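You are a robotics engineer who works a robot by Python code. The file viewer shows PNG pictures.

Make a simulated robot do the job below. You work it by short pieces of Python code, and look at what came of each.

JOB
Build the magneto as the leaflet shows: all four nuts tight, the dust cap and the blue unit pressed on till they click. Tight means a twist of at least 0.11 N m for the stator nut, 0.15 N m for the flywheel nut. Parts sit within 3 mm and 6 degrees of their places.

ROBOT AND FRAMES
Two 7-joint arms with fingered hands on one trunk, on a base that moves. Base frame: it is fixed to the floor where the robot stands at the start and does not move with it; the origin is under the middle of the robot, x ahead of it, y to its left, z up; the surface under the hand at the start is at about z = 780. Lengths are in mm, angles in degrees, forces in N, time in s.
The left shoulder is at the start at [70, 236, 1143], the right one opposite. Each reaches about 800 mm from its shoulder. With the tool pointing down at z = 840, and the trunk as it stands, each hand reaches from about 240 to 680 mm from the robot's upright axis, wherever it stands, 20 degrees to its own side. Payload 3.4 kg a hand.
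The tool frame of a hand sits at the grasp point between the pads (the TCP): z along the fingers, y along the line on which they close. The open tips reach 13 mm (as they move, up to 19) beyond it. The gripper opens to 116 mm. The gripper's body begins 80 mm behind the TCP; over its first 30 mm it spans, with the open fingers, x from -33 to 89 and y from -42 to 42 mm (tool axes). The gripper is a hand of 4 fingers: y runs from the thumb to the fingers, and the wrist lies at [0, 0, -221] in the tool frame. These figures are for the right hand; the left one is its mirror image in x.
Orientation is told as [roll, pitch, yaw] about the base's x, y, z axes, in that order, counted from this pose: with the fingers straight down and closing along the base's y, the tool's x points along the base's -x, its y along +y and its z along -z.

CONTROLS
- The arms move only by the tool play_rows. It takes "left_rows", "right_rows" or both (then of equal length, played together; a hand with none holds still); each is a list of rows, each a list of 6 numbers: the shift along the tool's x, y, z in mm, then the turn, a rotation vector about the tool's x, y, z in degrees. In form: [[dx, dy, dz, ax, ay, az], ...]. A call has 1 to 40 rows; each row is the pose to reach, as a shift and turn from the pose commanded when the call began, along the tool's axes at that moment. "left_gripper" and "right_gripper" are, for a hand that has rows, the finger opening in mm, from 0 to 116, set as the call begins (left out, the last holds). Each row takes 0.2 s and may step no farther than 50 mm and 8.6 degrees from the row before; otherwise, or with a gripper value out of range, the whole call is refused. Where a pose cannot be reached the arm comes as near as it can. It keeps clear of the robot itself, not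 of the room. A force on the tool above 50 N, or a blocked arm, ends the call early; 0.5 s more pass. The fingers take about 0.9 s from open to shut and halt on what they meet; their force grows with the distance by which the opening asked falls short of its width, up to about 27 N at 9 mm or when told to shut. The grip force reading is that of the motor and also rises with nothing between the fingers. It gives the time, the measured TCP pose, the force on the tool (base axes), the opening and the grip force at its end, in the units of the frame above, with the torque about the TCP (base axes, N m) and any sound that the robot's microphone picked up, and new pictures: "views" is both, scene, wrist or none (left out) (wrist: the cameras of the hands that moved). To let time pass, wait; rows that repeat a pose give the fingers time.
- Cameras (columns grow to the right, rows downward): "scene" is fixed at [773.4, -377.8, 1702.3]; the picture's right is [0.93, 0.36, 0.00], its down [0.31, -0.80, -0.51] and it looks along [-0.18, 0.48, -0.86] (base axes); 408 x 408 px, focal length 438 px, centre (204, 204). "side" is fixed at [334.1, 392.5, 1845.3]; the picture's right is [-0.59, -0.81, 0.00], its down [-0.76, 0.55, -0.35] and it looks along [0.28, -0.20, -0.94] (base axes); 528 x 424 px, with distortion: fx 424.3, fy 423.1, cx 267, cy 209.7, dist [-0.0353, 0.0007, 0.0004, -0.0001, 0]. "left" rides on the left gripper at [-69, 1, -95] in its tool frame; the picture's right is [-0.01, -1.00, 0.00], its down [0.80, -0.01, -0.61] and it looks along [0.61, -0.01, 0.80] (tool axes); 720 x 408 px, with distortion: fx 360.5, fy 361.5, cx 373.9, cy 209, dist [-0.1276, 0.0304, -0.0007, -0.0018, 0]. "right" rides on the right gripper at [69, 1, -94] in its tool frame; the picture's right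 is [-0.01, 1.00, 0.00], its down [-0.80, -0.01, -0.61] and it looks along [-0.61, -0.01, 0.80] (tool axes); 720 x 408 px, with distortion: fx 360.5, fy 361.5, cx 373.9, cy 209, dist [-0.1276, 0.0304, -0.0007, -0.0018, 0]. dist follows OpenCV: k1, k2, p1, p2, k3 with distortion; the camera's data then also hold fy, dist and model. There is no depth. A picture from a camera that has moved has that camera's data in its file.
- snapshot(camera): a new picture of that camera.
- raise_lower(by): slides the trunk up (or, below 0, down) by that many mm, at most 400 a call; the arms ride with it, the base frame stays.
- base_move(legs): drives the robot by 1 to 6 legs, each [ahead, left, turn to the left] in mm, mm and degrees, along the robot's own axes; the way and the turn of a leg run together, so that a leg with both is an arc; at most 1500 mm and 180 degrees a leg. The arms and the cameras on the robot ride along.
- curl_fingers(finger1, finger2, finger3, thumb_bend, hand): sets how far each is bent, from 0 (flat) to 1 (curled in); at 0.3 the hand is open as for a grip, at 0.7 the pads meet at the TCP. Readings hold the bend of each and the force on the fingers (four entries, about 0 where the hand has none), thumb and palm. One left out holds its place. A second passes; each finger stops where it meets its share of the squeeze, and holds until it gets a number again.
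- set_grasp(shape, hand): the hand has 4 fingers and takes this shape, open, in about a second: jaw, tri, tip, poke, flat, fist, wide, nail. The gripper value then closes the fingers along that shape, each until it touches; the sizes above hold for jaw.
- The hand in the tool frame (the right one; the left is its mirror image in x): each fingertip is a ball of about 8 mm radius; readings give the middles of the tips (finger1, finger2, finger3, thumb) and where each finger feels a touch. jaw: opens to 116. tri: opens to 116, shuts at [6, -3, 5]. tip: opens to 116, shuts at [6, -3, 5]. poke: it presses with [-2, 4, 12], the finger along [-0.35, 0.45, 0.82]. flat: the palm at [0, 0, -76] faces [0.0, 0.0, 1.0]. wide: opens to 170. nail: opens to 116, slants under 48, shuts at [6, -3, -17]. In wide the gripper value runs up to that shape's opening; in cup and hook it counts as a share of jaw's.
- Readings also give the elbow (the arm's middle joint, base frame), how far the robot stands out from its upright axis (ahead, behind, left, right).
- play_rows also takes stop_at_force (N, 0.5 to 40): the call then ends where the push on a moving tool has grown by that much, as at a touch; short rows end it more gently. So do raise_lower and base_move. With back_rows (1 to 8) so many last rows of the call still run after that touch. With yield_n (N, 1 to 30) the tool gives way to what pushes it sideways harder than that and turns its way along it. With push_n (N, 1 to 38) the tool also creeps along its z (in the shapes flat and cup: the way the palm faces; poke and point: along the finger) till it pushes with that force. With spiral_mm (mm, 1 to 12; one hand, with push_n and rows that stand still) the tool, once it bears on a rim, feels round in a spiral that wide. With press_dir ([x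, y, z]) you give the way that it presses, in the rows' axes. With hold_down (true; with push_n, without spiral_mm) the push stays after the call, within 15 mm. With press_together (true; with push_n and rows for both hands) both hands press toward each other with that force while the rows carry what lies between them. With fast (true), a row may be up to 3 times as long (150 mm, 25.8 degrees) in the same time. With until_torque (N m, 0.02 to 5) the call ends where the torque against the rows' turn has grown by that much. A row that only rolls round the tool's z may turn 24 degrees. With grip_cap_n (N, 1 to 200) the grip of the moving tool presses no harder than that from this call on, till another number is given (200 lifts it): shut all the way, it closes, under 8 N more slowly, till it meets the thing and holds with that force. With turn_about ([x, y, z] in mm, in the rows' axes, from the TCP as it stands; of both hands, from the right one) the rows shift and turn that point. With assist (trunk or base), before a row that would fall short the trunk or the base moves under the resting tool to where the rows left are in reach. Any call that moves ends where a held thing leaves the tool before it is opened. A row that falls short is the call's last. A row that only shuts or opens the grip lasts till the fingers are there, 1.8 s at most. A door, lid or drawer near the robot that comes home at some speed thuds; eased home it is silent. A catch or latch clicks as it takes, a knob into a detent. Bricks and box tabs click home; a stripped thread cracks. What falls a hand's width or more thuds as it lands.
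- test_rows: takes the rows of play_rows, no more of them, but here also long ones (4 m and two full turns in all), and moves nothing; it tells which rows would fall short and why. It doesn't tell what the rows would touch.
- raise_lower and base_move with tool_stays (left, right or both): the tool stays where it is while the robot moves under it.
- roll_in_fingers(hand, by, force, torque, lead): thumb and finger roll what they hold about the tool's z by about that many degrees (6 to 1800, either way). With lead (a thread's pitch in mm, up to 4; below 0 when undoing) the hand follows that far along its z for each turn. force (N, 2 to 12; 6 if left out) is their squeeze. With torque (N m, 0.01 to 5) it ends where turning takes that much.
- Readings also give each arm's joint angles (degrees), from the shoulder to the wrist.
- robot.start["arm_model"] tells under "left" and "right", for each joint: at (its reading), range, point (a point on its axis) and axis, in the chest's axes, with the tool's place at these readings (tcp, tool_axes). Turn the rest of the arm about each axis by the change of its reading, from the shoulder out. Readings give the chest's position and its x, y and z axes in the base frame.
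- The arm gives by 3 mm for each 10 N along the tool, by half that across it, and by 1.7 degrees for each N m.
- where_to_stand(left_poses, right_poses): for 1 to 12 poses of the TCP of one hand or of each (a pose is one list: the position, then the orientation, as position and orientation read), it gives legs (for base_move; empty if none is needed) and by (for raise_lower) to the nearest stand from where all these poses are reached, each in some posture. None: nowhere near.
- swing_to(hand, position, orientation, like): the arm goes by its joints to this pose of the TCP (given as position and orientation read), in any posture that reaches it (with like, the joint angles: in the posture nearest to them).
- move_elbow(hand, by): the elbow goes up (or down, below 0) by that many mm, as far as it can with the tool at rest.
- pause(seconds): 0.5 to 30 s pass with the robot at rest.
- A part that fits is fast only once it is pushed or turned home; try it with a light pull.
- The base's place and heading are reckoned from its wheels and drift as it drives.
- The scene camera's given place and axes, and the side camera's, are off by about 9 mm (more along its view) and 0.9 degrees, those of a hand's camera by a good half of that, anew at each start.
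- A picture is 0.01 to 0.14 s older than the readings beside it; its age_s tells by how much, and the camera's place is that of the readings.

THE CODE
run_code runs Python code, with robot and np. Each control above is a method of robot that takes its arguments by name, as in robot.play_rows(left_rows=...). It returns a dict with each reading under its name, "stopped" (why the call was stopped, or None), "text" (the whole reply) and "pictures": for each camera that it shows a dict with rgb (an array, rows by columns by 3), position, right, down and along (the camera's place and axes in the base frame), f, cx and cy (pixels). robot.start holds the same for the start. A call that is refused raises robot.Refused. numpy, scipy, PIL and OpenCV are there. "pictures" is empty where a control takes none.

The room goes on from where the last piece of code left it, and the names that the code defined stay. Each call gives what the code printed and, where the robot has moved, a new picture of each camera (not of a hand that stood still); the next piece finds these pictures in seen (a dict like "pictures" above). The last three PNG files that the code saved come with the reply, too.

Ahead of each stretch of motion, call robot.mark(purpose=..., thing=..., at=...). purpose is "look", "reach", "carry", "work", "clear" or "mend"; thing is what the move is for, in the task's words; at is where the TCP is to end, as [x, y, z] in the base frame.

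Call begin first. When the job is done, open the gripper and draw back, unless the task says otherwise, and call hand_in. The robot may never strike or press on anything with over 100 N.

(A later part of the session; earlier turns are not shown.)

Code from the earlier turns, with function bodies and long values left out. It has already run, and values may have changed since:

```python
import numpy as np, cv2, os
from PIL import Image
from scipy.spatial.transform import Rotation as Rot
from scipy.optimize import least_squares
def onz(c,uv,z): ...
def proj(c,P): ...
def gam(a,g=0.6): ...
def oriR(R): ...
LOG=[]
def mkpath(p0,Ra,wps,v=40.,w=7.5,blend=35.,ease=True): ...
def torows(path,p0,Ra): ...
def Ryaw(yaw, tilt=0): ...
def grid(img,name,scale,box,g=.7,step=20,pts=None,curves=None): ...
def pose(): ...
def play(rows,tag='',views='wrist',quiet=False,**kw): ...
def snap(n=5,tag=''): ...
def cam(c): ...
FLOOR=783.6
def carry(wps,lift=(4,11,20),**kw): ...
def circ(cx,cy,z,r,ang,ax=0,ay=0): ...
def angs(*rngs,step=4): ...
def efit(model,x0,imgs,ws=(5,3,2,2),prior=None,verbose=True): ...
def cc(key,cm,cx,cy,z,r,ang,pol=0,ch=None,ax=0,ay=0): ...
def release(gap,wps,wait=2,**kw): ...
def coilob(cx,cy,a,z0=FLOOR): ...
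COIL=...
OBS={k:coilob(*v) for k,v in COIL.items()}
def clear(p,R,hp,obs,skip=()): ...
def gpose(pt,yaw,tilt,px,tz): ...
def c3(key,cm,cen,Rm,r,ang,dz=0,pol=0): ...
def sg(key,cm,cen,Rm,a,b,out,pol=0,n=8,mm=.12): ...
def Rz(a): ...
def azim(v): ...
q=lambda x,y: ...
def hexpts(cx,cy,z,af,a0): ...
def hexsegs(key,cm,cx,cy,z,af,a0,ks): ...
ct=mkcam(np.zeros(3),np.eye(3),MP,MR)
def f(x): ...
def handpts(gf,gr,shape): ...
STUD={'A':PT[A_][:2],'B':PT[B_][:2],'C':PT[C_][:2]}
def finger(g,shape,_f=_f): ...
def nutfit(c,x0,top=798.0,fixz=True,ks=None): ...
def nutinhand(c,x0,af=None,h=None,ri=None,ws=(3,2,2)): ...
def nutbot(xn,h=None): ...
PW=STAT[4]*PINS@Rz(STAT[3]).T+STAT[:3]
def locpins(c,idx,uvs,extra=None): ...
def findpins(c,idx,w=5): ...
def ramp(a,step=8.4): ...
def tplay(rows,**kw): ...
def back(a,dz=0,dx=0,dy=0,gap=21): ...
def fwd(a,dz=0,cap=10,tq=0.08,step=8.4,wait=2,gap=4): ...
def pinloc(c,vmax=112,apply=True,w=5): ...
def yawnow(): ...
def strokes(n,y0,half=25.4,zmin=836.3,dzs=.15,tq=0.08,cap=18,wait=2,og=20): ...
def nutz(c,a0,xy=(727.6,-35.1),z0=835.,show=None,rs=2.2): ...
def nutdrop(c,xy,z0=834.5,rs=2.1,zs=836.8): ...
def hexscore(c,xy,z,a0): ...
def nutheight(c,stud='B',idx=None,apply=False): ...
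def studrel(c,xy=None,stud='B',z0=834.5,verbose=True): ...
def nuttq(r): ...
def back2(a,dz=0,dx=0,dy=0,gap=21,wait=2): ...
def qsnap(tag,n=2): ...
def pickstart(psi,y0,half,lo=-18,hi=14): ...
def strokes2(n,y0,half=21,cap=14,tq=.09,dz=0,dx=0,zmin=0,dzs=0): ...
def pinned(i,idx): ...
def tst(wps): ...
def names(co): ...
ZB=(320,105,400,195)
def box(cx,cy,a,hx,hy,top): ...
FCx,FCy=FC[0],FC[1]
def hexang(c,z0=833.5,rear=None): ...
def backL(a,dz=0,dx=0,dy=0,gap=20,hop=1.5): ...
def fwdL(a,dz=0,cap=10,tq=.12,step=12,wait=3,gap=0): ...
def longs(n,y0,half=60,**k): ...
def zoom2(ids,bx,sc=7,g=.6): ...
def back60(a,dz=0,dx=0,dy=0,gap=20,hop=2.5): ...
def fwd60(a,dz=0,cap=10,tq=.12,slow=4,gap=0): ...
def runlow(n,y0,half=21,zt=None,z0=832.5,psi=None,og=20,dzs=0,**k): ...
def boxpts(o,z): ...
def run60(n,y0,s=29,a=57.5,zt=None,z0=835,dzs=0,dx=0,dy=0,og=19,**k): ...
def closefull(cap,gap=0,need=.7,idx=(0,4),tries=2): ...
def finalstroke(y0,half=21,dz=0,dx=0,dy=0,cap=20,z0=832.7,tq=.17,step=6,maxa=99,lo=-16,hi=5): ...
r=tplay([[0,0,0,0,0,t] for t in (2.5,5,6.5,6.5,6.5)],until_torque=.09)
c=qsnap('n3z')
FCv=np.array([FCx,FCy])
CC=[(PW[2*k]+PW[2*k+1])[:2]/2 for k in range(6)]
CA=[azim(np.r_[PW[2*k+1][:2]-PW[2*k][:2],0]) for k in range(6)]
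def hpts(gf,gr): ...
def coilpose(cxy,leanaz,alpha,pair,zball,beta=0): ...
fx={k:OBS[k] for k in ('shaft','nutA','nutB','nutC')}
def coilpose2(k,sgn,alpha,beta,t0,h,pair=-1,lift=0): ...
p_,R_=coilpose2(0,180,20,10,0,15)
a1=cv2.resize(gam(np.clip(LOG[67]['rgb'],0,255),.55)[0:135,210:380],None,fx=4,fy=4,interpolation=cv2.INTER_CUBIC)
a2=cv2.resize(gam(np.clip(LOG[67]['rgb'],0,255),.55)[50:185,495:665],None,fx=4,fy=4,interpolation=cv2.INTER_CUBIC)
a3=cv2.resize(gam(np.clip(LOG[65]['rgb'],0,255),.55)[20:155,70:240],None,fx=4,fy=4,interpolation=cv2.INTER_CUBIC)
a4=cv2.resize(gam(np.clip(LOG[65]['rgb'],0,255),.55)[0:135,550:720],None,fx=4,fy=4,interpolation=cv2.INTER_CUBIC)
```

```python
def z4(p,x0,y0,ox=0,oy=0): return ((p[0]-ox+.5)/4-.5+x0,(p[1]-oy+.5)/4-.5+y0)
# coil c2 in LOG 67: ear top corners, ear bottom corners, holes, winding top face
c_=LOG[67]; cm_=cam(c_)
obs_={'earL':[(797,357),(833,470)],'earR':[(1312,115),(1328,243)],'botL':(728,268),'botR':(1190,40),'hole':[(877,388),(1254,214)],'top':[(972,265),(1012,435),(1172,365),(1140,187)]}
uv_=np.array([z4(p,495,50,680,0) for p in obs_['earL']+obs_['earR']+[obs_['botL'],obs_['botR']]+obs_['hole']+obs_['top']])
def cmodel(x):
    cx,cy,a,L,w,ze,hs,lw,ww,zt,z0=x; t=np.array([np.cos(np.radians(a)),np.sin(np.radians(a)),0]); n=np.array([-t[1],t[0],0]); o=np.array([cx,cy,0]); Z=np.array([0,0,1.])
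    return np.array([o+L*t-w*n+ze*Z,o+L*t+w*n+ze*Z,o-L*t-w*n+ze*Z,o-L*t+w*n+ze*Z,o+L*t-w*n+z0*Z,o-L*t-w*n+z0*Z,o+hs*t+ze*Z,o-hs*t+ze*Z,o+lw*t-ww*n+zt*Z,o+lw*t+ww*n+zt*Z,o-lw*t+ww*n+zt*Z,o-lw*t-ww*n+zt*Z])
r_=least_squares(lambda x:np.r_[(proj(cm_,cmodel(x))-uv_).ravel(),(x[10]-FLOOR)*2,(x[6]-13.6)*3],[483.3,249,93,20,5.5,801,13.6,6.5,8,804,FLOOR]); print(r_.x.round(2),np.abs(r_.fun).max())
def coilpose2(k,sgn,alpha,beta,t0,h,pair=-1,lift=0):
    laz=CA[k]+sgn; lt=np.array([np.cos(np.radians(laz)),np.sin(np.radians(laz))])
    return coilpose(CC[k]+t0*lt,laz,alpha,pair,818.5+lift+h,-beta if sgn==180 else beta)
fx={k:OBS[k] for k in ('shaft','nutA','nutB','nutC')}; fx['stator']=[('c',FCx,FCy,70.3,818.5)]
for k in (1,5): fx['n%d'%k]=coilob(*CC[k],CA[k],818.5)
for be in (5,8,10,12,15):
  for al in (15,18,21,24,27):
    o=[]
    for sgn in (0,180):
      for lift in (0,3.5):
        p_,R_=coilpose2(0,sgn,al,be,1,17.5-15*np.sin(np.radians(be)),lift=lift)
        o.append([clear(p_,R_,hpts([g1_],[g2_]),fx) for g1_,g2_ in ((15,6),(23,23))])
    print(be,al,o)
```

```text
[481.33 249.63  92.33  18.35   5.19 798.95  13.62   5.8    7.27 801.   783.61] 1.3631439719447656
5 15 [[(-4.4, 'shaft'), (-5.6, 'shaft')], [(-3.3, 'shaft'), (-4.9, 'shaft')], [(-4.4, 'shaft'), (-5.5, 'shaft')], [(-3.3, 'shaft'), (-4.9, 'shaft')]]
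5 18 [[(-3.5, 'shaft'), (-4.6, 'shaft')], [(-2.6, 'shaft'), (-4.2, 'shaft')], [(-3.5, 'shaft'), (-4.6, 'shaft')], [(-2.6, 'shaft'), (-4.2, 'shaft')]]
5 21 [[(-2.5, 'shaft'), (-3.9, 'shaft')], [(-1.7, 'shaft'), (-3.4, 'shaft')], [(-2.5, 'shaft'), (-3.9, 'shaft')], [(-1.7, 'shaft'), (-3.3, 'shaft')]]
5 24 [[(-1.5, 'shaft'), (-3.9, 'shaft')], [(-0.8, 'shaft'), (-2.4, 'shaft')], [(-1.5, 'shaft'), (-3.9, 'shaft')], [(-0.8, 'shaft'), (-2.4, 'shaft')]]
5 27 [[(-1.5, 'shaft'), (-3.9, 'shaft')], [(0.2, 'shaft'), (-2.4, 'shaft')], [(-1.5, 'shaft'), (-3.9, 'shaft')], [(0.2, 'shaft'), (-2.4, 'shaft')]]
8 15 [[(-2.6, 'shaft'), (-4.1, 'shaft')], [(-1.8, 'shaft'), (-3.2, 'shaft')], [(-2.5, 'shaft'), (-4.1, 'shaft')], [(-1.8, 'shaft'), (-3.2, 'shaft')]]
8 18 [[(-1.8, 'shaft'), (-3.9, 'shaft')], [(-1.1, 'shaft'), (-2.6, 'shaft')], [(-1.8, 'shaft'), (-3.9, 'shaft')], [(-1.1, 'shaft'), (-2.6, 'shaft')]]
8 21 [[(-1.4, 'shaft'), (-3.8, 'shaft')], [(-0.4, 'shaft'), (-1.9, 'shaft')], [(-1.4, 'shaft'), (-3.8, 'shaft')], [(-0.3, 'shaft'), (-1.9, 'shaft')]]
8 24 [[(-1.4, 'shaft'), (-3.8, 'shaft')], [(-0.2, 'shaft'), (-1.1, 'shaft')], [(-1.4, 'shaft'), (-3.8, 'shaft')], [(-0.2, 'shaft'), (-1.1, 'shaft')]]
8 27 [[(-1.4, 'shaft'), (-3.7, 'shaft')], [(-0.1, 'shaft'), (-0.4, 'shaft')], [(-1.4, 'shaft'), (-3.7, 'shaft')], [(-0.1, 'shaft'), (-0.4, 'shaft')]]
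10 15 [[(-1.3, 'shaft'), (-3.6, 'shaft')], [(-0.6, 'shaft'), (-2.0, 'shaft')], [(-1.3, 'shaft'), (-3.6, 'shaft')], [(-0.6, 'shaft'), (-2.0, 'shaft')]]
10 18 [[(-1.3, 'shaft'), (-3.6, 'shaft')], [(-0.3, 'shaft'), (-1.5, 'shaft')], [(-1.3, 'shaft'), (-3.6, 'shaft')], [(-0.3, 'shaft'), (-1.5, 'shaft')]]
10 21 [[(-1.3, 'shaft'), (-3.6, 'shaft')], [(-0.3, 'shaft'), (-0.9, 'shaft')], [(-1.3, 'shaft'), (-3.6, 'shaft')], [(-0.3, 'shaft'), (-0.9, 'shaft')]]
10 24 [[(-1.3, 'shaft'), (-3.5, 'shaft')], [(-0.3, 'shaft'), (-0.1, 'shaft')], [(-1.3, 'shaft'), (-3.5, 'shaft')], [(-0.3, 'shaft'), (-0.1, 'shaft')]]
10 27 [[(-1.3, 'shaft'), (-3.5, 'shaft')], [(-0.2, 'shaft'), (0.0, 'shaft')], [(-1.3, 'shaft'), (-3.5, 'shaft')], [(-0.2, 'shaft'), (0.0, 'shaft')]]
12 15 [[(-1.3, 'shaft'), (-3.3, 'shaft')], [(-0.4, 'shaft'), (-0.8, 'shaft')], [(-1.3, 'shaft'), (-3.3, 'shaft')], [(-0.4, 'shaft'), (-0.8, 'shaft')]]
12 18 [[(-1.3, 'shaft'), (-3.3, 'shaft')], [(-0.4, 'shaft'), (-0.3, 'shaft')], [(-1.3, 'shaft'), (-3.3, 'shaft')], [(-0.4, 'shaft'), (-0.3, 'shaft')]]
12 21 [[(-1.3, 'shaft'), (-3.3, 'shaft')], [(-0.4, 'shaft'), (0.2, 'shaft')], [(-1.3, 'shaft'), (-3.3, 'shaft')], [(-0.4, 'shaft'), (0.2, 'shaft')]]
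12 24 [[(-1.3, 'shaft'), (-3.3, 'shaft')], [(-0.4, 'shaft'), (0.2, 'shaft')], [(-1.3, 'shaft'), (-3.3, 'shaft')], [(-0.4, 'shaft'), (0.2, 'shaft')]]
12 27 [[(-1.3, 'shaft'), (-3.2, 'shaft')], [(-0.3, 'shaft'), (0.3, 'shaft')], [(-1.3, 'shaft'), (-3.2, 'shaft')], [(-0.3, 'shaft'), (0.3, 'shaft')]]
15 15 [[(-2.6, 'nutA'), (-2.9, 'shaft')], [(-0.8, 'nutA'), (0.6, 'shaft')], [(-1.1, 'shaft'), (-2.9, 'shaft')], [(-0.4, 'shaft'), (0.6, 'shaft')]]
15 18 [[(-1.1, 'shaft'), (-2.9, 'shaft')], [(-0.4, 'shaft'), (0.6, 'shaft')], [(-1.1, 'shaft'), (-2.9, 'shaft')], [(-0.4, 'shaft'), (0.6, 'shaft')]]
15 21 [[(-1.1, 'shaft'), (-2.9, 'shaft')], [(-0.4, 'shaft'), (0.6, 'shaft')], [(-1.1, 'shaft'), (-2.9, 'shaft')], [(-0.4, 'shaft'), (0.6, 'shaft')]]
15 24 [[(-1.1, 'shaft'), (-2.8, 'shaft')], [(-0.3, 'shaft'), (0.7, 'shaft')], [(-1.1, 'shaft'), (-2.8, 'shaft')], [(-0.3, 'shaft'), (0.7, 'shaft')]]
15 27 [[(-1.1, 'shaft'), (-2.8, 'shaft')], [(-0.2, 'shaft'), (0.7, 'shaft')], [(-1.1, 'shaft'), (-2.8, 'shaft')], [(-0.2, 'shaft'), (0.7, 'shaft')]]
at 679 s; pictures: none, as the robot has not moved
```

```python
def coilob(cx,cy,a,z0=FLOOR): return [box(cx,cy,a,18.5,5.3,z0+15.5),box(cx,cy,a,7.8,9.3,z0+17.6)]
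def uvec(a): return np.array([np.cos(np.radians(a)),np.sin(np.radians(a)),0.])
def pickpose(cxy,yaw,alpha,h=14,z0=FLOOR): return gpose(np.r_[cxy,z0+h],yaw,alpha,-18.9,4.3)
def placeR(k,yaw,beta):
    out=uvec(azim(np.r_[CC[k]-FCv,0])); return Rot.from_rotvec(np.radians(beta)*np.cross([0,0,1.],out)).as_matrix()
def placepose(k,yaw,alpha,beta,lift,h=14):
    Q=placeR(k,yaw,beta); R=Q@Ryaw(yaw,alpha); return np.r_[CC[k],818.5+lift]+Q@[0,0,h]-R@[-18.9,0,4.3],R
def fxo(ks):
    f={k:OBS[k] for k in ('shaft','nutA','nutB','nutC')}; f['stator']=[('c',FCx,FCy,70.3,818.5)]
    for k in ks: f['n%d'%k]=coilob(*CC[k],CA[k],818.5)
    return f
for be in (8,10,12):
  for al in (20,24,28):
    print(be,al,[[clear(*placepose(0,yw_,al,be,lf),hpts([g1_],[g2_]),fxo((1,5))) for g1_,g2_ in ((15,6),(22,22))] for yw_ in (140.4,320.4) for lf in (3,5)])
print('wall foot',onz(cam(LOG[110]),(310,375),780.4),onz(cam(LOG[110]),(600,330),780.4))
for nm in COIL:
    v=COIL[nm]; OBS[nm]=coilob(v[0],v[1],v[2])
OBS['c4']=coilob(592.4,172.7,157.5)
for nm in COIL:
    o=OBS[nm][0]; print(nm,np.round(o[1:4],1),[(round(yw_),clear(*pickpose(o[1:3],yw_,24),hpts([28,15],[28,15,4]),OBS,skip=(nm,))) for yw_ in (o[3],o[3]+180)])
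```

```text
8 20 [[(0.0, 'shaft'), (-1.8, 'shaft')], [(0.5, 'shaft'), (-1.1, 'shaft')], [(0.0, 'shaft'), (-1.8, 'shaft')], [(0.5, 'shaft'), (-1.1, 'shaft')]]
8 24 [[(0.9, 'shaft'), (-1.8, 'shaft')], [(1.4, 'shaft'), (-0.4, 'shaft')], [(0.9, 'shaft'), (-1.8, 'shaft')], [(1.4, 'shaft'), (-0.4, 'shaft')]]
8 28 [[(0.9, 'shaft'), (-1.7, 'shaft')], [(1.8, 'shaft'), (-0.3, 'shaft')], [(0.9, 'shaft'), (-1.7, 'shaft')], [(1.8, 'shaft'), (-0.3, 'shaft')]]
10 20 [[(1.7, 'shaft'), (-1.5, 'shaft')], [(2.0, 'shaft'), (0.2, 'shaft')], [(1.7, 'shaft'), (-1.5, 'shaft')], [(2.1, 'shaft'), (0.2, 'shaft')]]
10 24 [[(1.7, 'shaft'), (-1.5, 'shaft')], [(2.1, 'shaft'), (0.3, 'shaft')], [(1.7, 'shaft'), (-1.5, 'shaft')], [(2.1, 'shaft'), (0.3, 'shaft')]]
10 28 [[(1.7, 'shaft'), (-1.4, 'shaft')], [(2.2, 'shaft'), (0.4, 'shaft')], [(1.7, 'shaft'), (-1.4, 'shaft')], [(2.2, 'shaft'), (0.4, 'shaft')]]
12 20 [[(2.2, 'shaft'), (-1.1, 'shaft')], [(2.5, 'shaft'), (0.9, 'shaft')], [(2.2, 'shaft'), (-1.1, 'shaft')], [(2.5, 'shaft'), (0.9, 'shaft')]]
12 24 [[(2.2, 'shaft'), (-1.0, 'shaft')], [(2.6, 'shaft'), (1.0, 'shaft')], [(2.2, 'shaft'), (-1.0, 'shaft')], [(2.6, 'shaft'), (1.0, 'shaft')]]
12 28 [[(2.3, 'shaft'), (-0.9, 'shaft')], [(2.6, 'shaft'), (1.1, 'shaft')], [(2.3, 'shaft'), (-0.9, 'shaft')], [(2.6, 'shaft'), (1.1, 'shaft')]]
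wall foot [1037.82 -258.49  780.4 ] [1027.11   21.83  780.4 ]
black [450.  398.2  86.9] [(87, (-4.6, 'rim')), (267, (-4.6, 'rim'))]
c1 [486.1 187.3  91.8] [(92, (6.2, 'rim')), (272, (6.1, 'rim'))]
c2 [483.5 248.8  92.8] [(93, (6.9, 'rim')), (273, (6.9, 'rim'))]
red [535.3 251.2  92.6] [(93, (7.5, 'c2')), (273, (7.4, 'c2'))]
c3 [532.4 313.1  91.7] [(92, (-4.7, 'cap')), (272, (-3.3, 'cap'))]
c4 [592.4 172.7 157.5] [(158, (2.8, 'rim')), (338, (2.4, 'rim'))]
at 679 s; pictures: none, as the robot has not moved
```

```python
AL,BE=22,11
def tst(wps,lab='',v=70,w=16):
    p0,Ra=pose(); rows=torows(mkpath(p0,Ra,wps,v=v,w=w,ease=False),p0,Ra)
    t=robot.test_rows(left_rows=rows)['text']; print(lab,len(rows),t.split('\n')[0][:330])
pa,Ra_=pose(); up=(pa+[0,0,40],Ra_)
for k,yws in ((0,(140.4,)),(1,(200.4,)),(2,(80.4,260.4)),(3,(140.4,)),(4,(200.4,)),(5,(80.4,260.4))):
    for yw_ in yws: tst([up,placepose(k,yw_,AL,BE,35),placepose(k,yw_,AL,BE,3)],'place %d %d'%(k,yw_))
for nm in COIL:
    o=OBS[nm][0]
    for yw_ in (o[3],o[3]+180):
        if yw_>300: continue
        p_,R_=pickpose(o[1:3],yw_,AL); tst([up,(np.array([680,60,880]),Ryaw((137+yw_)/2,10)),(p_+[0,0,40],R_),(p_,R_)],'pick %s %d'%(nm,yw_))
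```

```text
place 0 140 3 every row is in reach
place 1 200 6 every row is in reach
place 2 80 5 every row is in reach
place 2 260 9 left hand would fall short: row 9 (row 9: the arm is stretched; short by 27.0 mm and 7.0 degrees; the last pose is in reach with the trunk moved by -50.0 mm; with assist the robot looks for a place from which the rows are in reach)
place 3 140 3 every row is in reach
place 4 200 6 every row is in reach
place 5 80 5 every row is in reach
place 5 260 9 every row is in reach
pick black 86 11 left hand would fall short: row 9, 10, 11 (row 9: joint 7 at its end (1 is at the shoulder); short by 9.0 mm and 1.0 degrees; another posture of the arm reaches the last pose; with assist the robot looks for a place from which the rows are in reach)
pick black 266 12 every row is in reach
pick c1 91 8 every row is in reach
pick c1 271 10 left hand would fall short: row 9, 10 (row 9: joint 4 at its end (1 is at the shoulder); short by 36.0 mm and 10.0 degrees; the last pose is in reach with the trunk moved by 50.0 mm; with assist the robot looks for a place from which the rows are in reach)
pick c2 92 9 every row is in reach
pick c2 272 10 left hand would fall short: row 9, 10 (row 9: joint 4 at its end (1 is at the shoulder); short by 49.0 mm and 12.0 degrees; the last pose is in reach with the trunk moved by 50.0 mm; with assist the robot looks for a place from which the rows are in reach)
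pick red 92 8 every row is in reach
pick red 272 10 every row is in reach
pick c3 91 9 left hand would fall short: row 9 (row 9: joint 2, 7 at its end (1 is at the shoulder); short by 18.0 mm and 1.0 degrees; another posture of the arm reaches the last pose; with assist the robot looks for a place from which the rows are in reach)
pick c3 271 10 every row is in reach
pick c4 157 7 every row is in reach
at 679 s; pictures: scene, side
```

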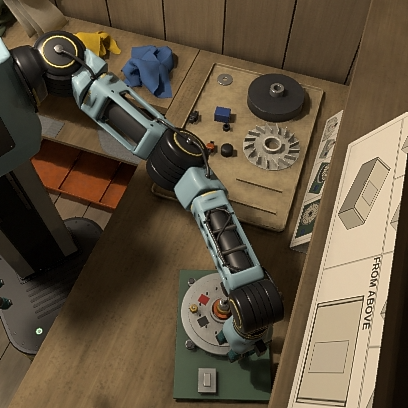

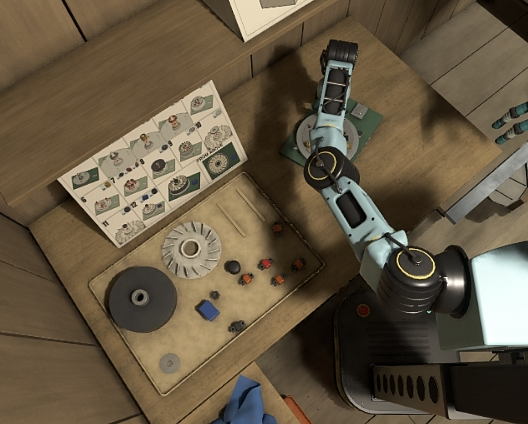

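```python
ZE=FLOOR+15.4; HS=13.62; HR=2.7
def coilfit(c,x0,ze=ZE,ws=(4,3,2,2)):
    cm=cam(c)
    def m(x):
        t=uvec(x[2]); return [cc(0,cm,x[0]+s*HS*t[0],x[1]+s*HS*t[1],ze,HR,angs((0,345),step=15),1) for s in (1,-1)]
    return efit(m,x0,{0:gam(np.clip(c['rgb'],0,255),.6).astype(np.float32)},ws=ws)
def coiledges(cx,cy,a,z0=FLOOR):
    t=uvec(a); n=uvec(a+90); o=np.array([cx,cy,z0]); P=[]
    for s in (1,-1):
        q=[o+s*7.8*t-5.2*n,o+s*18.35*t-5.2*n,o+s*18.35*t+5.2*n,o+s*7.8*t+5.2*n]
        for i in range(3): P+=[q[i]+(q[i+1]-q[i])*u_+[0,0,15.4] for u_ in np.linspace(0,1,7)]
        P+=[q[1]+(q[2]-q[1])*u_ for u_ in np.linspace(0,1,7)]
    return np.array(P)
o=OBS['c4'][0]; gp=pickpose(o[1:3],o[3],AL); hv=(gp[0]+[0,0,22],gp[1])
robot.mark(purpose='reach',thing='coil',at=[round(float(v)) for v in gp[0]])
pa,Ra_=pose(); wps=[(pa+[2,-1,34],Ra_),(np.array([778,-40,872]),Ryaw(146,3)),(hv[0]+[25,-28,22],hv[1]),hv]
print([clear(p_,R_,hpts([25],[25]),OBS)[0] for p_,R_ in mkpath(pa,Ra_,wps,v=42,w=8.3,blend=30)])
r=release(25,wps,wait=2,v=42,w=8.3,blend=30,tag='c4a')
c=snap(tag='c4a'); x,cu=coilfit(c,list(o[1:4]))
grid(c['rgb'],'a.png',5,(260,50,460,230),curves=cu+[proj(cam(c),coiledges(*x))],g=.55)
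```

```text
[6.2, 19.9, 9.3, 11.9, 18.9, 27.3, 47.6, 56.8, 41.1, 30.7, 15.5, 13.4]
rows 14 innov [1.22 1.95 1.21] [ 0.3   0.23 -0.14]
t 684.3 stopped: None
  pos [608.2, 168.4, 831.7] [-0.2, 21.7, 157.3] est [607.71 167.59 831.27] [ -0.1   21.84 157.39]
  F [0.1, -0.1, -0.8] M [0.01, -0.07, 0.03] gap 26.4 grip 0.0 ff [0.0, 0.1, 0.1, 0.0, 0.0, 0.0]
  tips [[-17.9, 20.7, 5.4], [18.9, 21.2, 3.8], [19.2, -20.4, 5.1], [-18.9, -20.1, 4.4]] bend [0.61, 0.61, 0.61, 0.61]
  q [26.3, 124.6, -71.8, 137.3, 54.4, -26.1, -29.6] elbow [400.8, 351.6, 1270.3] chest z 1146.7
LOG 143 c4a
fit [593.7  173.2  159.88] | rms [(8, 0.53), (13, 0.43)]
at 684 s; pictures: scene, left, side, a.png
```

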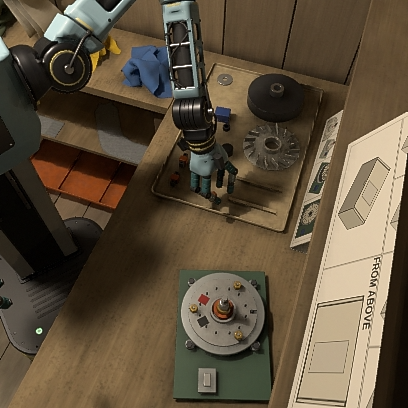

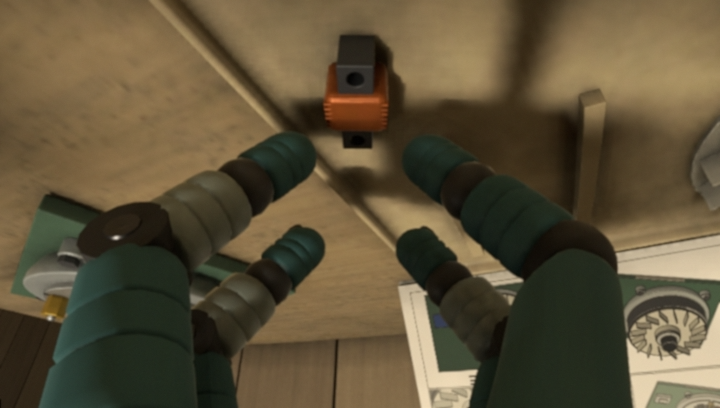

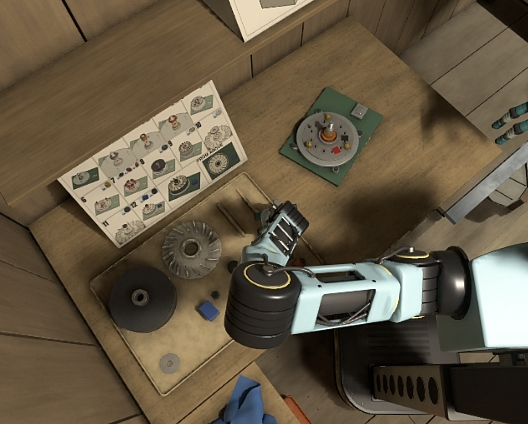

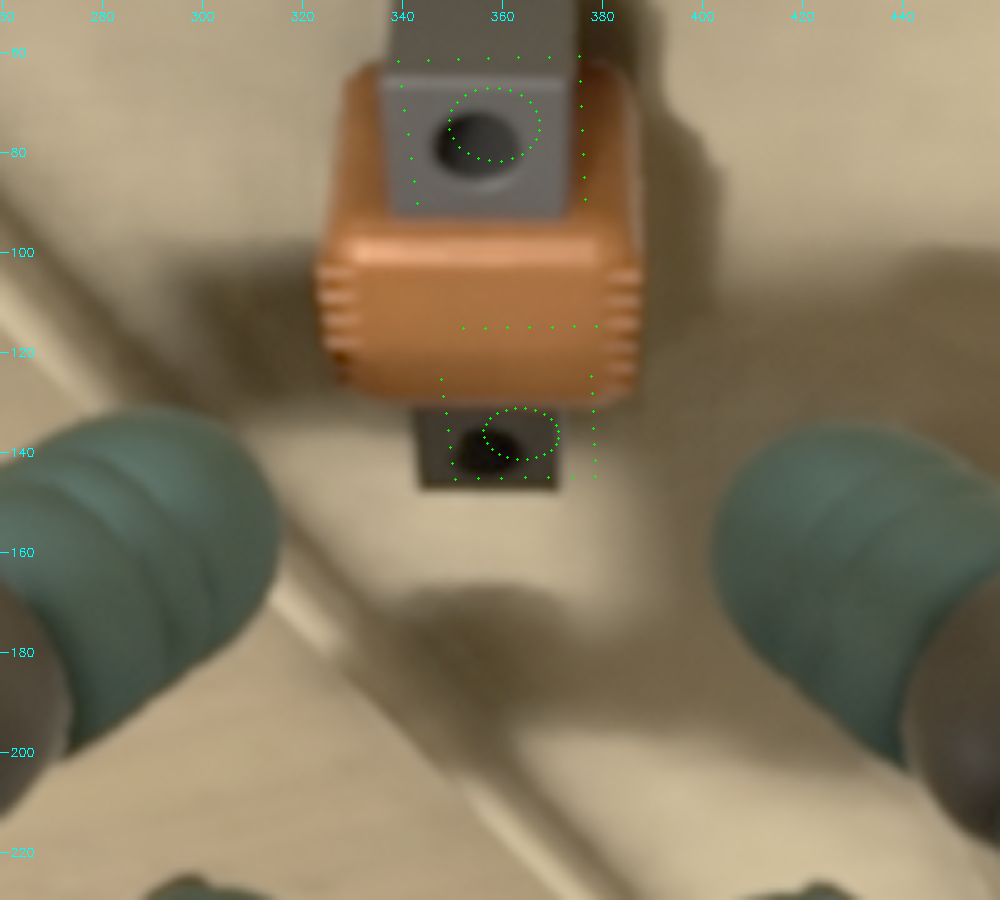

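```python
def findhole(c,uv,P,cm,rad=11):
    """dark disc of the hole's projected size near uv"""
    g=np.log(c['rgb'].astype(np.float32).mean(2)+4); E=proj(cm,circ(P[0],P[1],P[2],HR,angs((0,330),step=30)))-proj(cm,P)[0]
    from scipy.ndimage import map_coordinates
    U,V_=np.meshgrid(np.arange(-rad,rad+.1,.5),np.arange(-rad,rad+.1,.5)); U=U+uv[0]; V_=V_+uv[1]
    def ring(s): return np.array([map_coordinates(g,[V_+s*e[1],U+s*e[0]],order=1) for e in E])
    d=ring(1.3)-ring(.68); sc=np.sort(d,0)[:8].mean(0)+.3*d.mean(0)
    i=np.unravel_index(np.argmax(sc),sc.shape); return np.array([U[i],V_[i]]),sc[i]
def coilfit(c,x0,ze=ZE,rad=11,fixz=1.0):
    cm=cam(c); H=lambda x,s:np.r_[x[:2]+s*HS*uvec(x[2])[:2],x[3]]; x=np.r_[x0[:3],ze]
    uv=[findhole(c,proj(cm,H(x,s))[0],H(x,s),cm,rad) for s in (1,-1)]; print('holes',[(u_.tolist(),round(float(s_),2)) for u_,s_ in uv])
    r=least_squares(lambda x:np.r_[np.concatenate([proj(cm,H(x,s))[0]-u_[0] for s,u_ in zip((1,-1),uv)]),(x[3]-ze)/fixz],x); x=r.x; print('coil',x.round(2),r.fun.round(1))
    return x,[proj(cm,circ(*H(x,s),HR,angs((0,345),step=15))) for s in (1,-1)]+[proj(cm,coiledges(*x[:3],x[3]-15.4))]
x,cu=coilfit(c,list(o[1:4]))
grid(c['rgb'],'a.png',5,(260,20,460,200),curves=cu,g=.55)
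```

```text
holes [([353.96143164091086, 78.22169385425707], 1.43), ([357.4815624574218, 140.4608566946269], 1.45)]
coil [594.12 171.06 157.89 799.48] [-0.   0.6  0.  -0.8  0.5]
at 684 s; pictures: a.png
```

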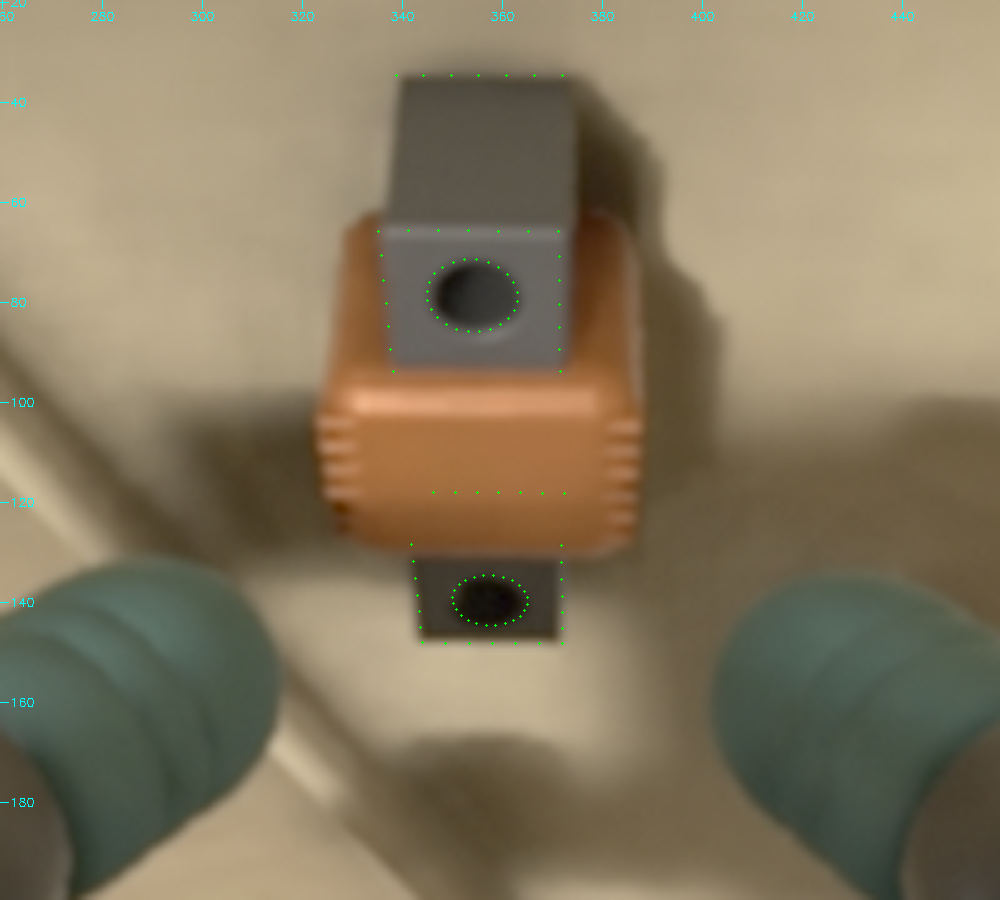

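```python
def pickcoil(x,yaw=None,h=13.6,dy=0,cap=12,gap=9,tag=''):
    pa,Ra_=pose(); yw_=x[2] if abs((x[2]-oriR(Ra_)[2]+180)%360-180)<90 else x[2]+180
    pg,Rg=pickpose(x[:2],yw_,AL,h); pg=pg+Rg@[0,dy-.3,0]
    rows_=torows([(np.r_[pg[:2],z],Rg) for z in np.interp([5,11,16,19,21.5,23],[0,23],[pa[2],pg[2]])],pa,Ra_)
    r=play(rows_,stop_at_force=2.5,tag=tag,quiet=True); print(r['stopped'],r['left_ft_force'],r['left_finger forces'],r.get('left_touch'))
    if r['stopped']: return None
    return play([[0,0,0,0,0,0]],left_gripper=gap,grip_cap_n=cap,tag=tag)
def coilinhand(c,x0=None,rad=9):
    """pose of the held coil in the tool frame: bottom centre b, axes Rk (x = along, z = up); x = [dx,dy,dz,roll,pitch,yaw] from nominal"""
    Rn=Ryaw(0,AL).T; bn=np.array([-18.9,.3,4.3])+Rn@[0,0,-13.6]
    def P(x): 
        Rk=Rn@Rot.from_rotvec(np.radians(x[3:6])).as_matrix(); return bn+Rn@x[:3]+Rn@[0,0,13.6]-Rk@[0,0,13.6],Rk
    return P
r=pickcoil(x,tag='c4b')
c=snap(tag='c4b'); xx,cu=coilfit(c,x)
grid(c['rgb'],'a.png',5,(260,50,460,230),curves=cu,g=.55)
```

```text
None [-0.3, -1.3, -1.1] [0.0, 0.1, 0.0, 0.0, 0.0, 0.0] None
rows 1 innov [-0.09  0.01  0.29] [-0.14  0.1   0.06]
t 687.4 stopped: None
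  pos [608.9, 165.1, 809.0] [0.3, 21.9, 158.1] est [608.94 165.28 808.68] [  0.13  21.97 157.98]
  F [0.4, 0.7, -0.5] M [0.0, -0.03, -0.03] gap 15.5 grip 12.2 ff [11.0, 0.1, 0.1, 0.1, 11.0, 0.0]
  tips [[-18.7, 14.9, 3.7], [18.8, 6.5, 1.0], [19.4, -5.9, 1.0], [-17.7, -14.8, 3.8]] bend [0.65, 0.72, 0.72, 0.64]
  q [28.0, 119.2, -75.6, 134.9, 46.8, -27.4, -24.4] elbow [412.5, 359.2, 1247.6] chest z 1146.7
  * left_mean force [0.22, 0.03, -0.14]
  * left_touch [[-17.5, 9.5, 3.9], None, None, [-19.8, -9.5, 4.1]]
  * right_mean force [-0.03, -0.07, -0.11]
LOG 144 c4b
holes [([356.2407141253981, 130.63263630210858], 1.36), ([358.77683782451334, 191.6599202616742], 1.06)]
coil [593.7  170.82 157.7  800.15] [-0.   1.   0.  -1.6  1.1]
at 687 s; pictures: scene, left, side, a.png
```

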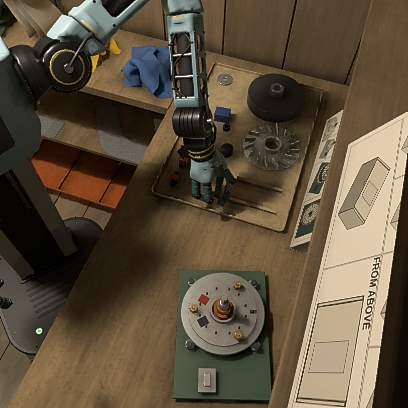

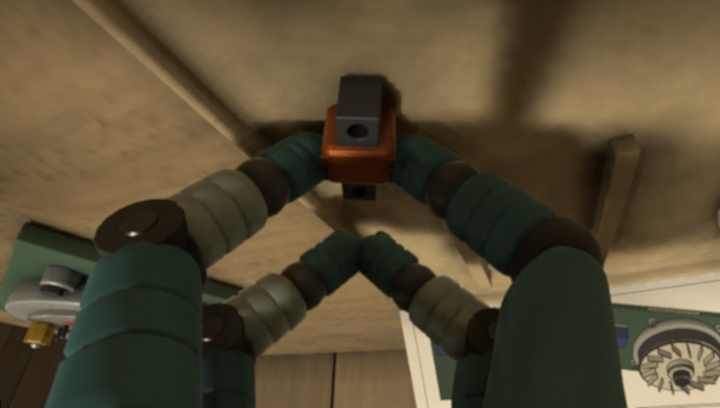

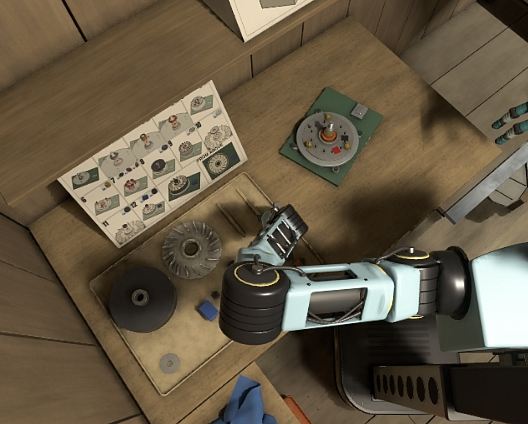

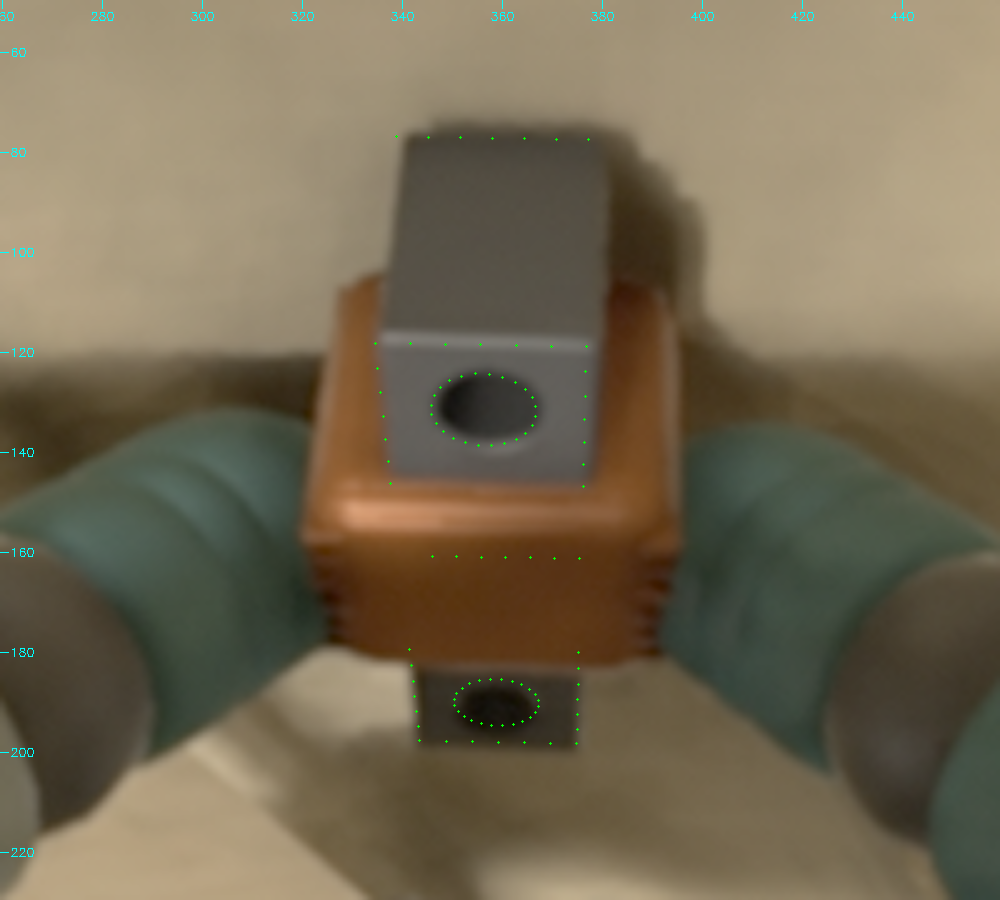

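```python
RN=Ryaw(0,AL).T   # coil axes in the tool frame: x toward the camera's ear, z up
CD=dict(L=18.6,w=5.2,he=15.4,hs=13.62,hr=2.5)
def coilP(x): 
    Rk=RN@Rot.from_rotvec(np.radians(x[3:6])).as_matrix(); return np.array([-18.9,.3,4.3])+RN@x[:3]-Rk@[0,0,13.6],Rk
def coilmodel(x,D=None,cmr=None):
    D=D or CD; b,Rk=coilP(x); L,w,he,hs,hr=[D[k] for k in ('L','w','he','hs','hr')]; S_=lambda *a,**k:sg(0,ct,b,Rk,*a,**k); E=[]
    E.append(S_((L,-w,0),(L,w,0),(0,0,-1),0,8,.15))
    for s in (1,-1):
        E.append(S_((L,s*w,0),(L,s*w,he),(0,s,0),0,8,.1)); E.append(S_((L,s*w,he),(8.5,s*w,he),(0,s,0),0,7,.12)); E.append(S_((-L,s*w,he),(-12.5,s*w,he),(0,s,0),0,5,.12))
    E.append(S_((-L,-w,he),(-L,w,he),(-1,0,0),0,8,.15))
    for s in (1,-1): E.append(c3(0,ct,b+Rk@[s*hs,0,he],Rk,hr,angs((0,340),step=20),0,1))
    return E
def coilinhand(c,x0,ws=(3,2,2),pr=(1,1,1,3,3,3),verbose=True):
    x0=np.array(x0,float); img={0:(255*(np.clip(c['rgb'],0,255)/255)**.55).astype(np.float32)}
    return efit(coilmodel,x0,img,ws=ws,prior=lambda x:(x-x0)/np.array(pr)*.5,verbose=verbose)
def x_from_world(c,xw):
    Rk=c['Re'].T@Rot.from_euler('z',xw[2] if abs((xw[2]-oriR(c['Re'])[2]+180)%360-180)<90 else xw[2]+180,degrees=True).as_matrix()
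    g=c['Re'].T@(np.r_[xw[:2],xw[3]-15.4+13.6]-c['pe']); return np.r_[RN.T@(g-[-18.9,.3,4.3]),np.degrees(Rot.from_matrix(RN.T@Rk).as_rotvec())]
x0_=x_from_world(c,xx); print(x0_)
img_={0:(255*(np.clip(c['rgb'],0,255)/255)**.55).astype(np.float32)}
xa,cu=efit(lambda x:coilmodel(x[:6],dict(L=x[6],w=x[7],he=x[8],hs=13.62,hr=x[9])),np.r_[x0_,18.5,5.2,15.4,2.5],img_,ws=(3,2,2),prior=lambda x:np.r_[(x[:3]-x0_[:3])/2,(x[3:6]-x0_[3:])/.5]*.5)
grid(c['rgb'],'a.png',6,(290,60,430,210),curves=cu,g=.55)
```

```text
[ 0.28  0.27  0.72 -0.12  0.03 -0.23]
fit [ 3.45 -0.04  3.   -1.69 -0.03 -1.19 17.98  5.25 15.78  2.5 ] | rms [(8, 0.14), (8, 0.07), (7, 0.15), (5, 1.12), (7, 0.7), (7, 0.21), (5, 0.25), (8, 0.11), (18, 0.2), (15, 0.34)]
at 687 s; pictures: a.png
```

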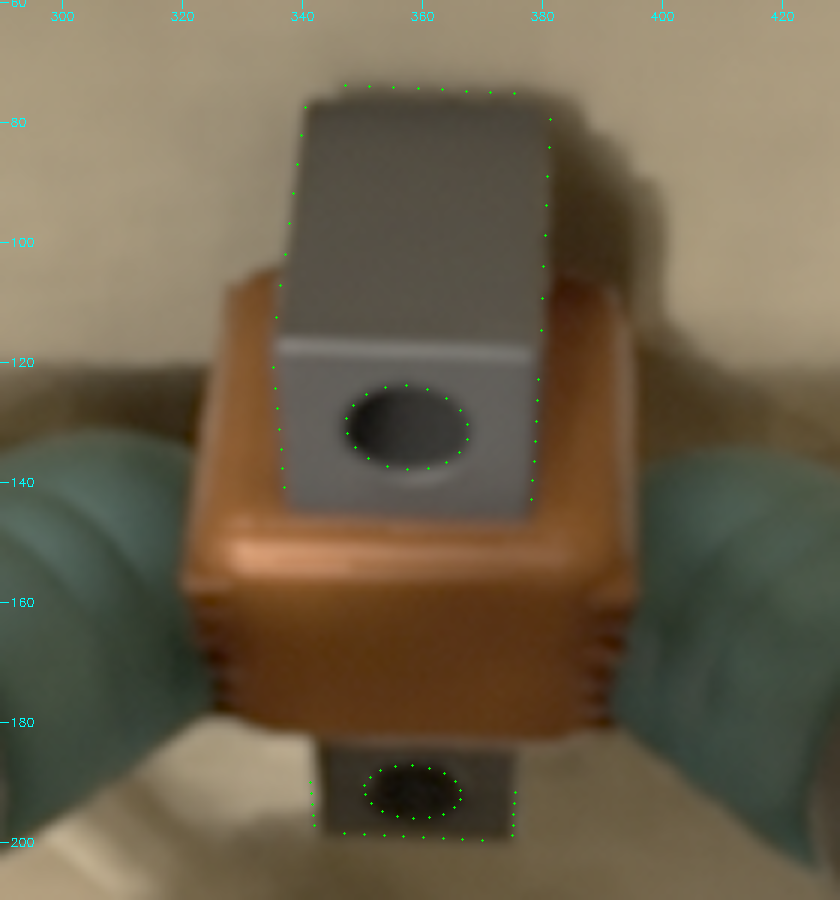

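```python
CD=dict(L=18.7,w=5.3,he=15.8,hs=14.0,hr=2.55)
x0_=np.array([-.3,.27,.3,0,0,0.]); xh,cu=coilinhand(c,x0_,pr=(1,1,.02,.7,.3,1))
grid(c['rgb'],'b.png',6,(290,60,430,210),curves=cu,g=.55)
def placefrom(k,yaw,xh,lift,beta=BE):
    b,Rk=coilP(xh); Q=placeR(k,yaw,beta); R=Q@Rot.from_euler('z',yaw,degrees=True).as_matrix()@Rk.T
    return np.r_[CC[k],818.5+lift]-R@b,R
def coilpts(xh):
    b,Rk=coilP(xh); return np.array([[*(b+Rk@[t_,n_,z_]),1] for t_ in (-18,-8,8,18) for n_ in ((-4.5,4.5) if abs(t_)>10 else (-8.5,8.5)) for z_ in (1,14)])
OBS.pop('c4',None)
K,YW=1,200.4
ph=placefrom(K,YW,xh,20); pa,Ra_=pose()
wps=[(pa+[6,-14,50],Ra_),(np.array([640,-90,872]),Ryaw(190,AL)),(ph[0]+[-32,-22,8],ph[1]),ph]
hp_=np.r_[hpts([15],[-4]),coilpts(xh)]
print([clear(p_,R_,hp_,OBS) for p_,R_ in mkpath(pa+[0,0,12],Ra_,wps,v=40,w=8,blend=35)])
```

```text
fit [ 0.03  0.12  0.3  -0.39  0.38 -0.99] | rms [(4, 1.18), (7, 0.14), (7, 0.99), (5, 0.24), (7, 0.39), (5, 0.12), (8, 0.17), (18, 0.15), (16, 0.5)]
[(17.8, 'rim'), (38.1, 'rim'), (45.9, 'rim'), (69.0, 'rim'), (65.6, 'plate'), (43.0, 'plate'), (33.0, 'plate'), (27.6, 'nutA'), (10.9, 'nutA'), (12.7, 'plate'), (16.7, 'plate'), (11.6, 'plate'), (3.7, 'plate')]
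at 687 s; pictures: b.png
```

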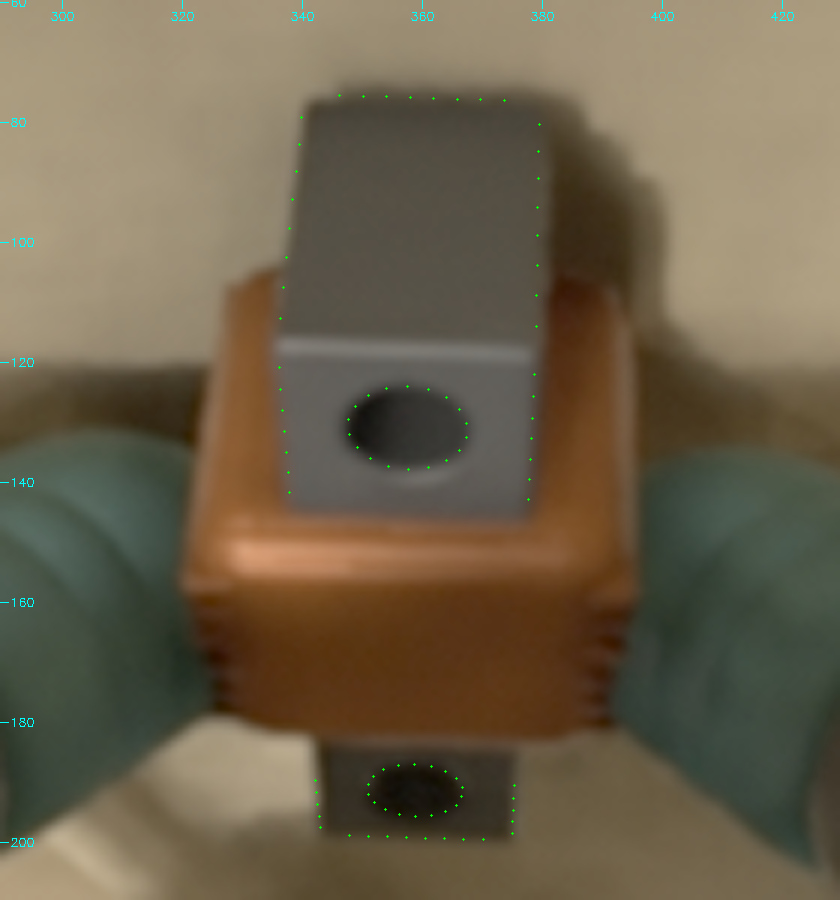

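```python
robot.mark(purpose='carry',thing='coil',at=[round(float(v)) for v in ph[0]-[0,0,16]])
r=carry(wps,lift=(4,12),v=40,w=8,blend=35,tag='c4c')
c=snap(tag='c4c'); xh2,cu=coilinhand(c,xh,pr=(1,1,.05,2,2,2))
grid(c['rgb'],'a.png',3,(160,0,560,260),pts=proj(cam(c),PW),curves=cu,g=.6)
```

```text
rows 15 innov [ 0.77 -0.55  0.27] [ 0.25  0.15 -0.03]
t 691.0 stopped: None
  pos [749.9, -135.3, 862.6] [-11.7, 21.3, -162.9] est [ 749.94 -135.05  862.56] [ -11.53   21.39 -162.86]
  F [0.1, -0.5, -0.8] M [-0.02, -0.03, 0.02] gap 14.5 grip 12.2 ff [11.0, 0.0, 0.1, 0.0, 10.9, 0.0]
  tips [[-18.7, 14.9, 3.7], [18.8, 6.5, 1.0], [19.4, -5.9, 1.0], [-17.7, -14.8, 3.8]] bend [0.65, 0.72, 0.72, 0.64]
  q [62.3, 27.0, -56.5, 67.7, 36.5, -106.7, -7.7] elbow [547.3, 69.8, 1040.2] chest z 1144.7
  * left_touch [[-19.2, 9.7, 3.8], None, None, [-19.0, -9.6, 4.1]]
LOG 145 c4c
fit [ 0.37  0.18  0.31 -0.21  0.92 -0.78] | rms [(8, 1.24), (7, 0.41), (7, 0.31), (5, 0.12), (8, 0.23), (7, 0.56), (5, 0.04), (8, 0.08), (18, 0.26), (11, 0.69)]
at 691 s; pictures: scene, left, side, a.png
```

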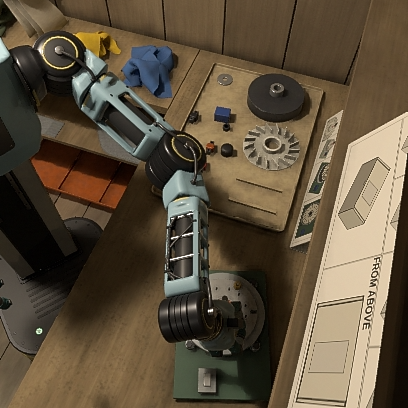

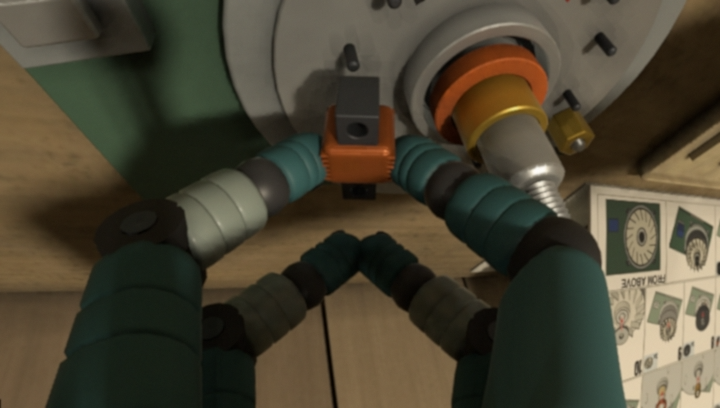

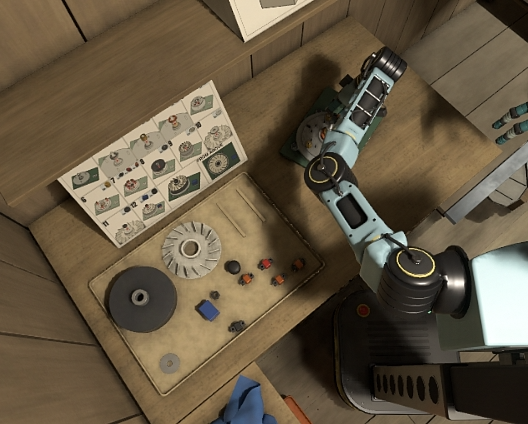

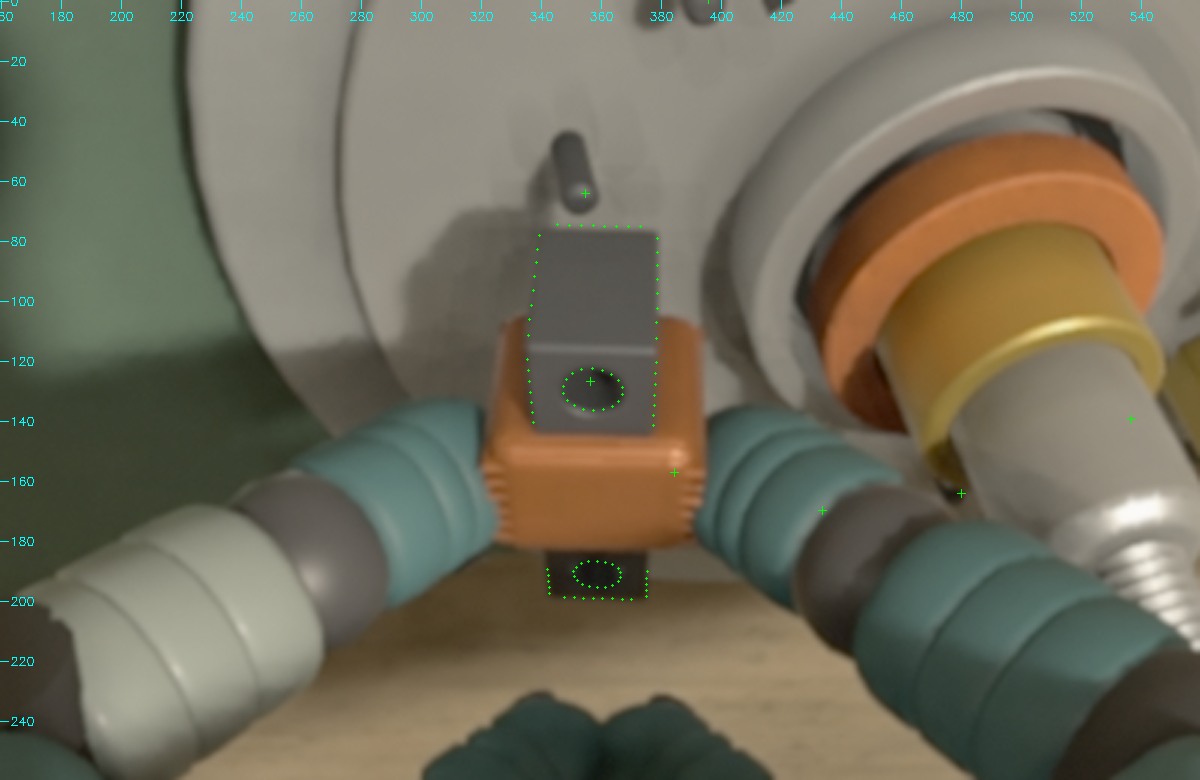

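```python
uv0=proj(cam(c),PW); print([(i,uv0[i].round(0).tolist()) for i in range(12)])
idx=[i for i in range(12) if 12<uv0[i][1]<112 and 60<uv0[i][0]<700]; uv=findpins(c,idx,4); print(idx,uv.round(1))
grid(c['rgb'],'a.png',4,(320,0,660,130),pts=uv,g=.7)
```

```text
[(0, [492.0, -56.0]), (1, [396.0, -1.0]), (2, [355.0, 64.0]), (3, [356.0, 127.0]), (4, [384.0, 157.0]), (5, [434.0, 170.0]), (6, [480.0, 164.0]), (7, [537.0, 139.0]), (8, [579.0, 105.0]), (9, [614.0, 49.0]), (10, [618.0, -5.0]), (11, [571.0, -55.0])]
[2, 8, 9] [[353.   65.9]
 [576.7 107.6]
 [611.6  51.5]]
at 691 s; pictures: a.png
```

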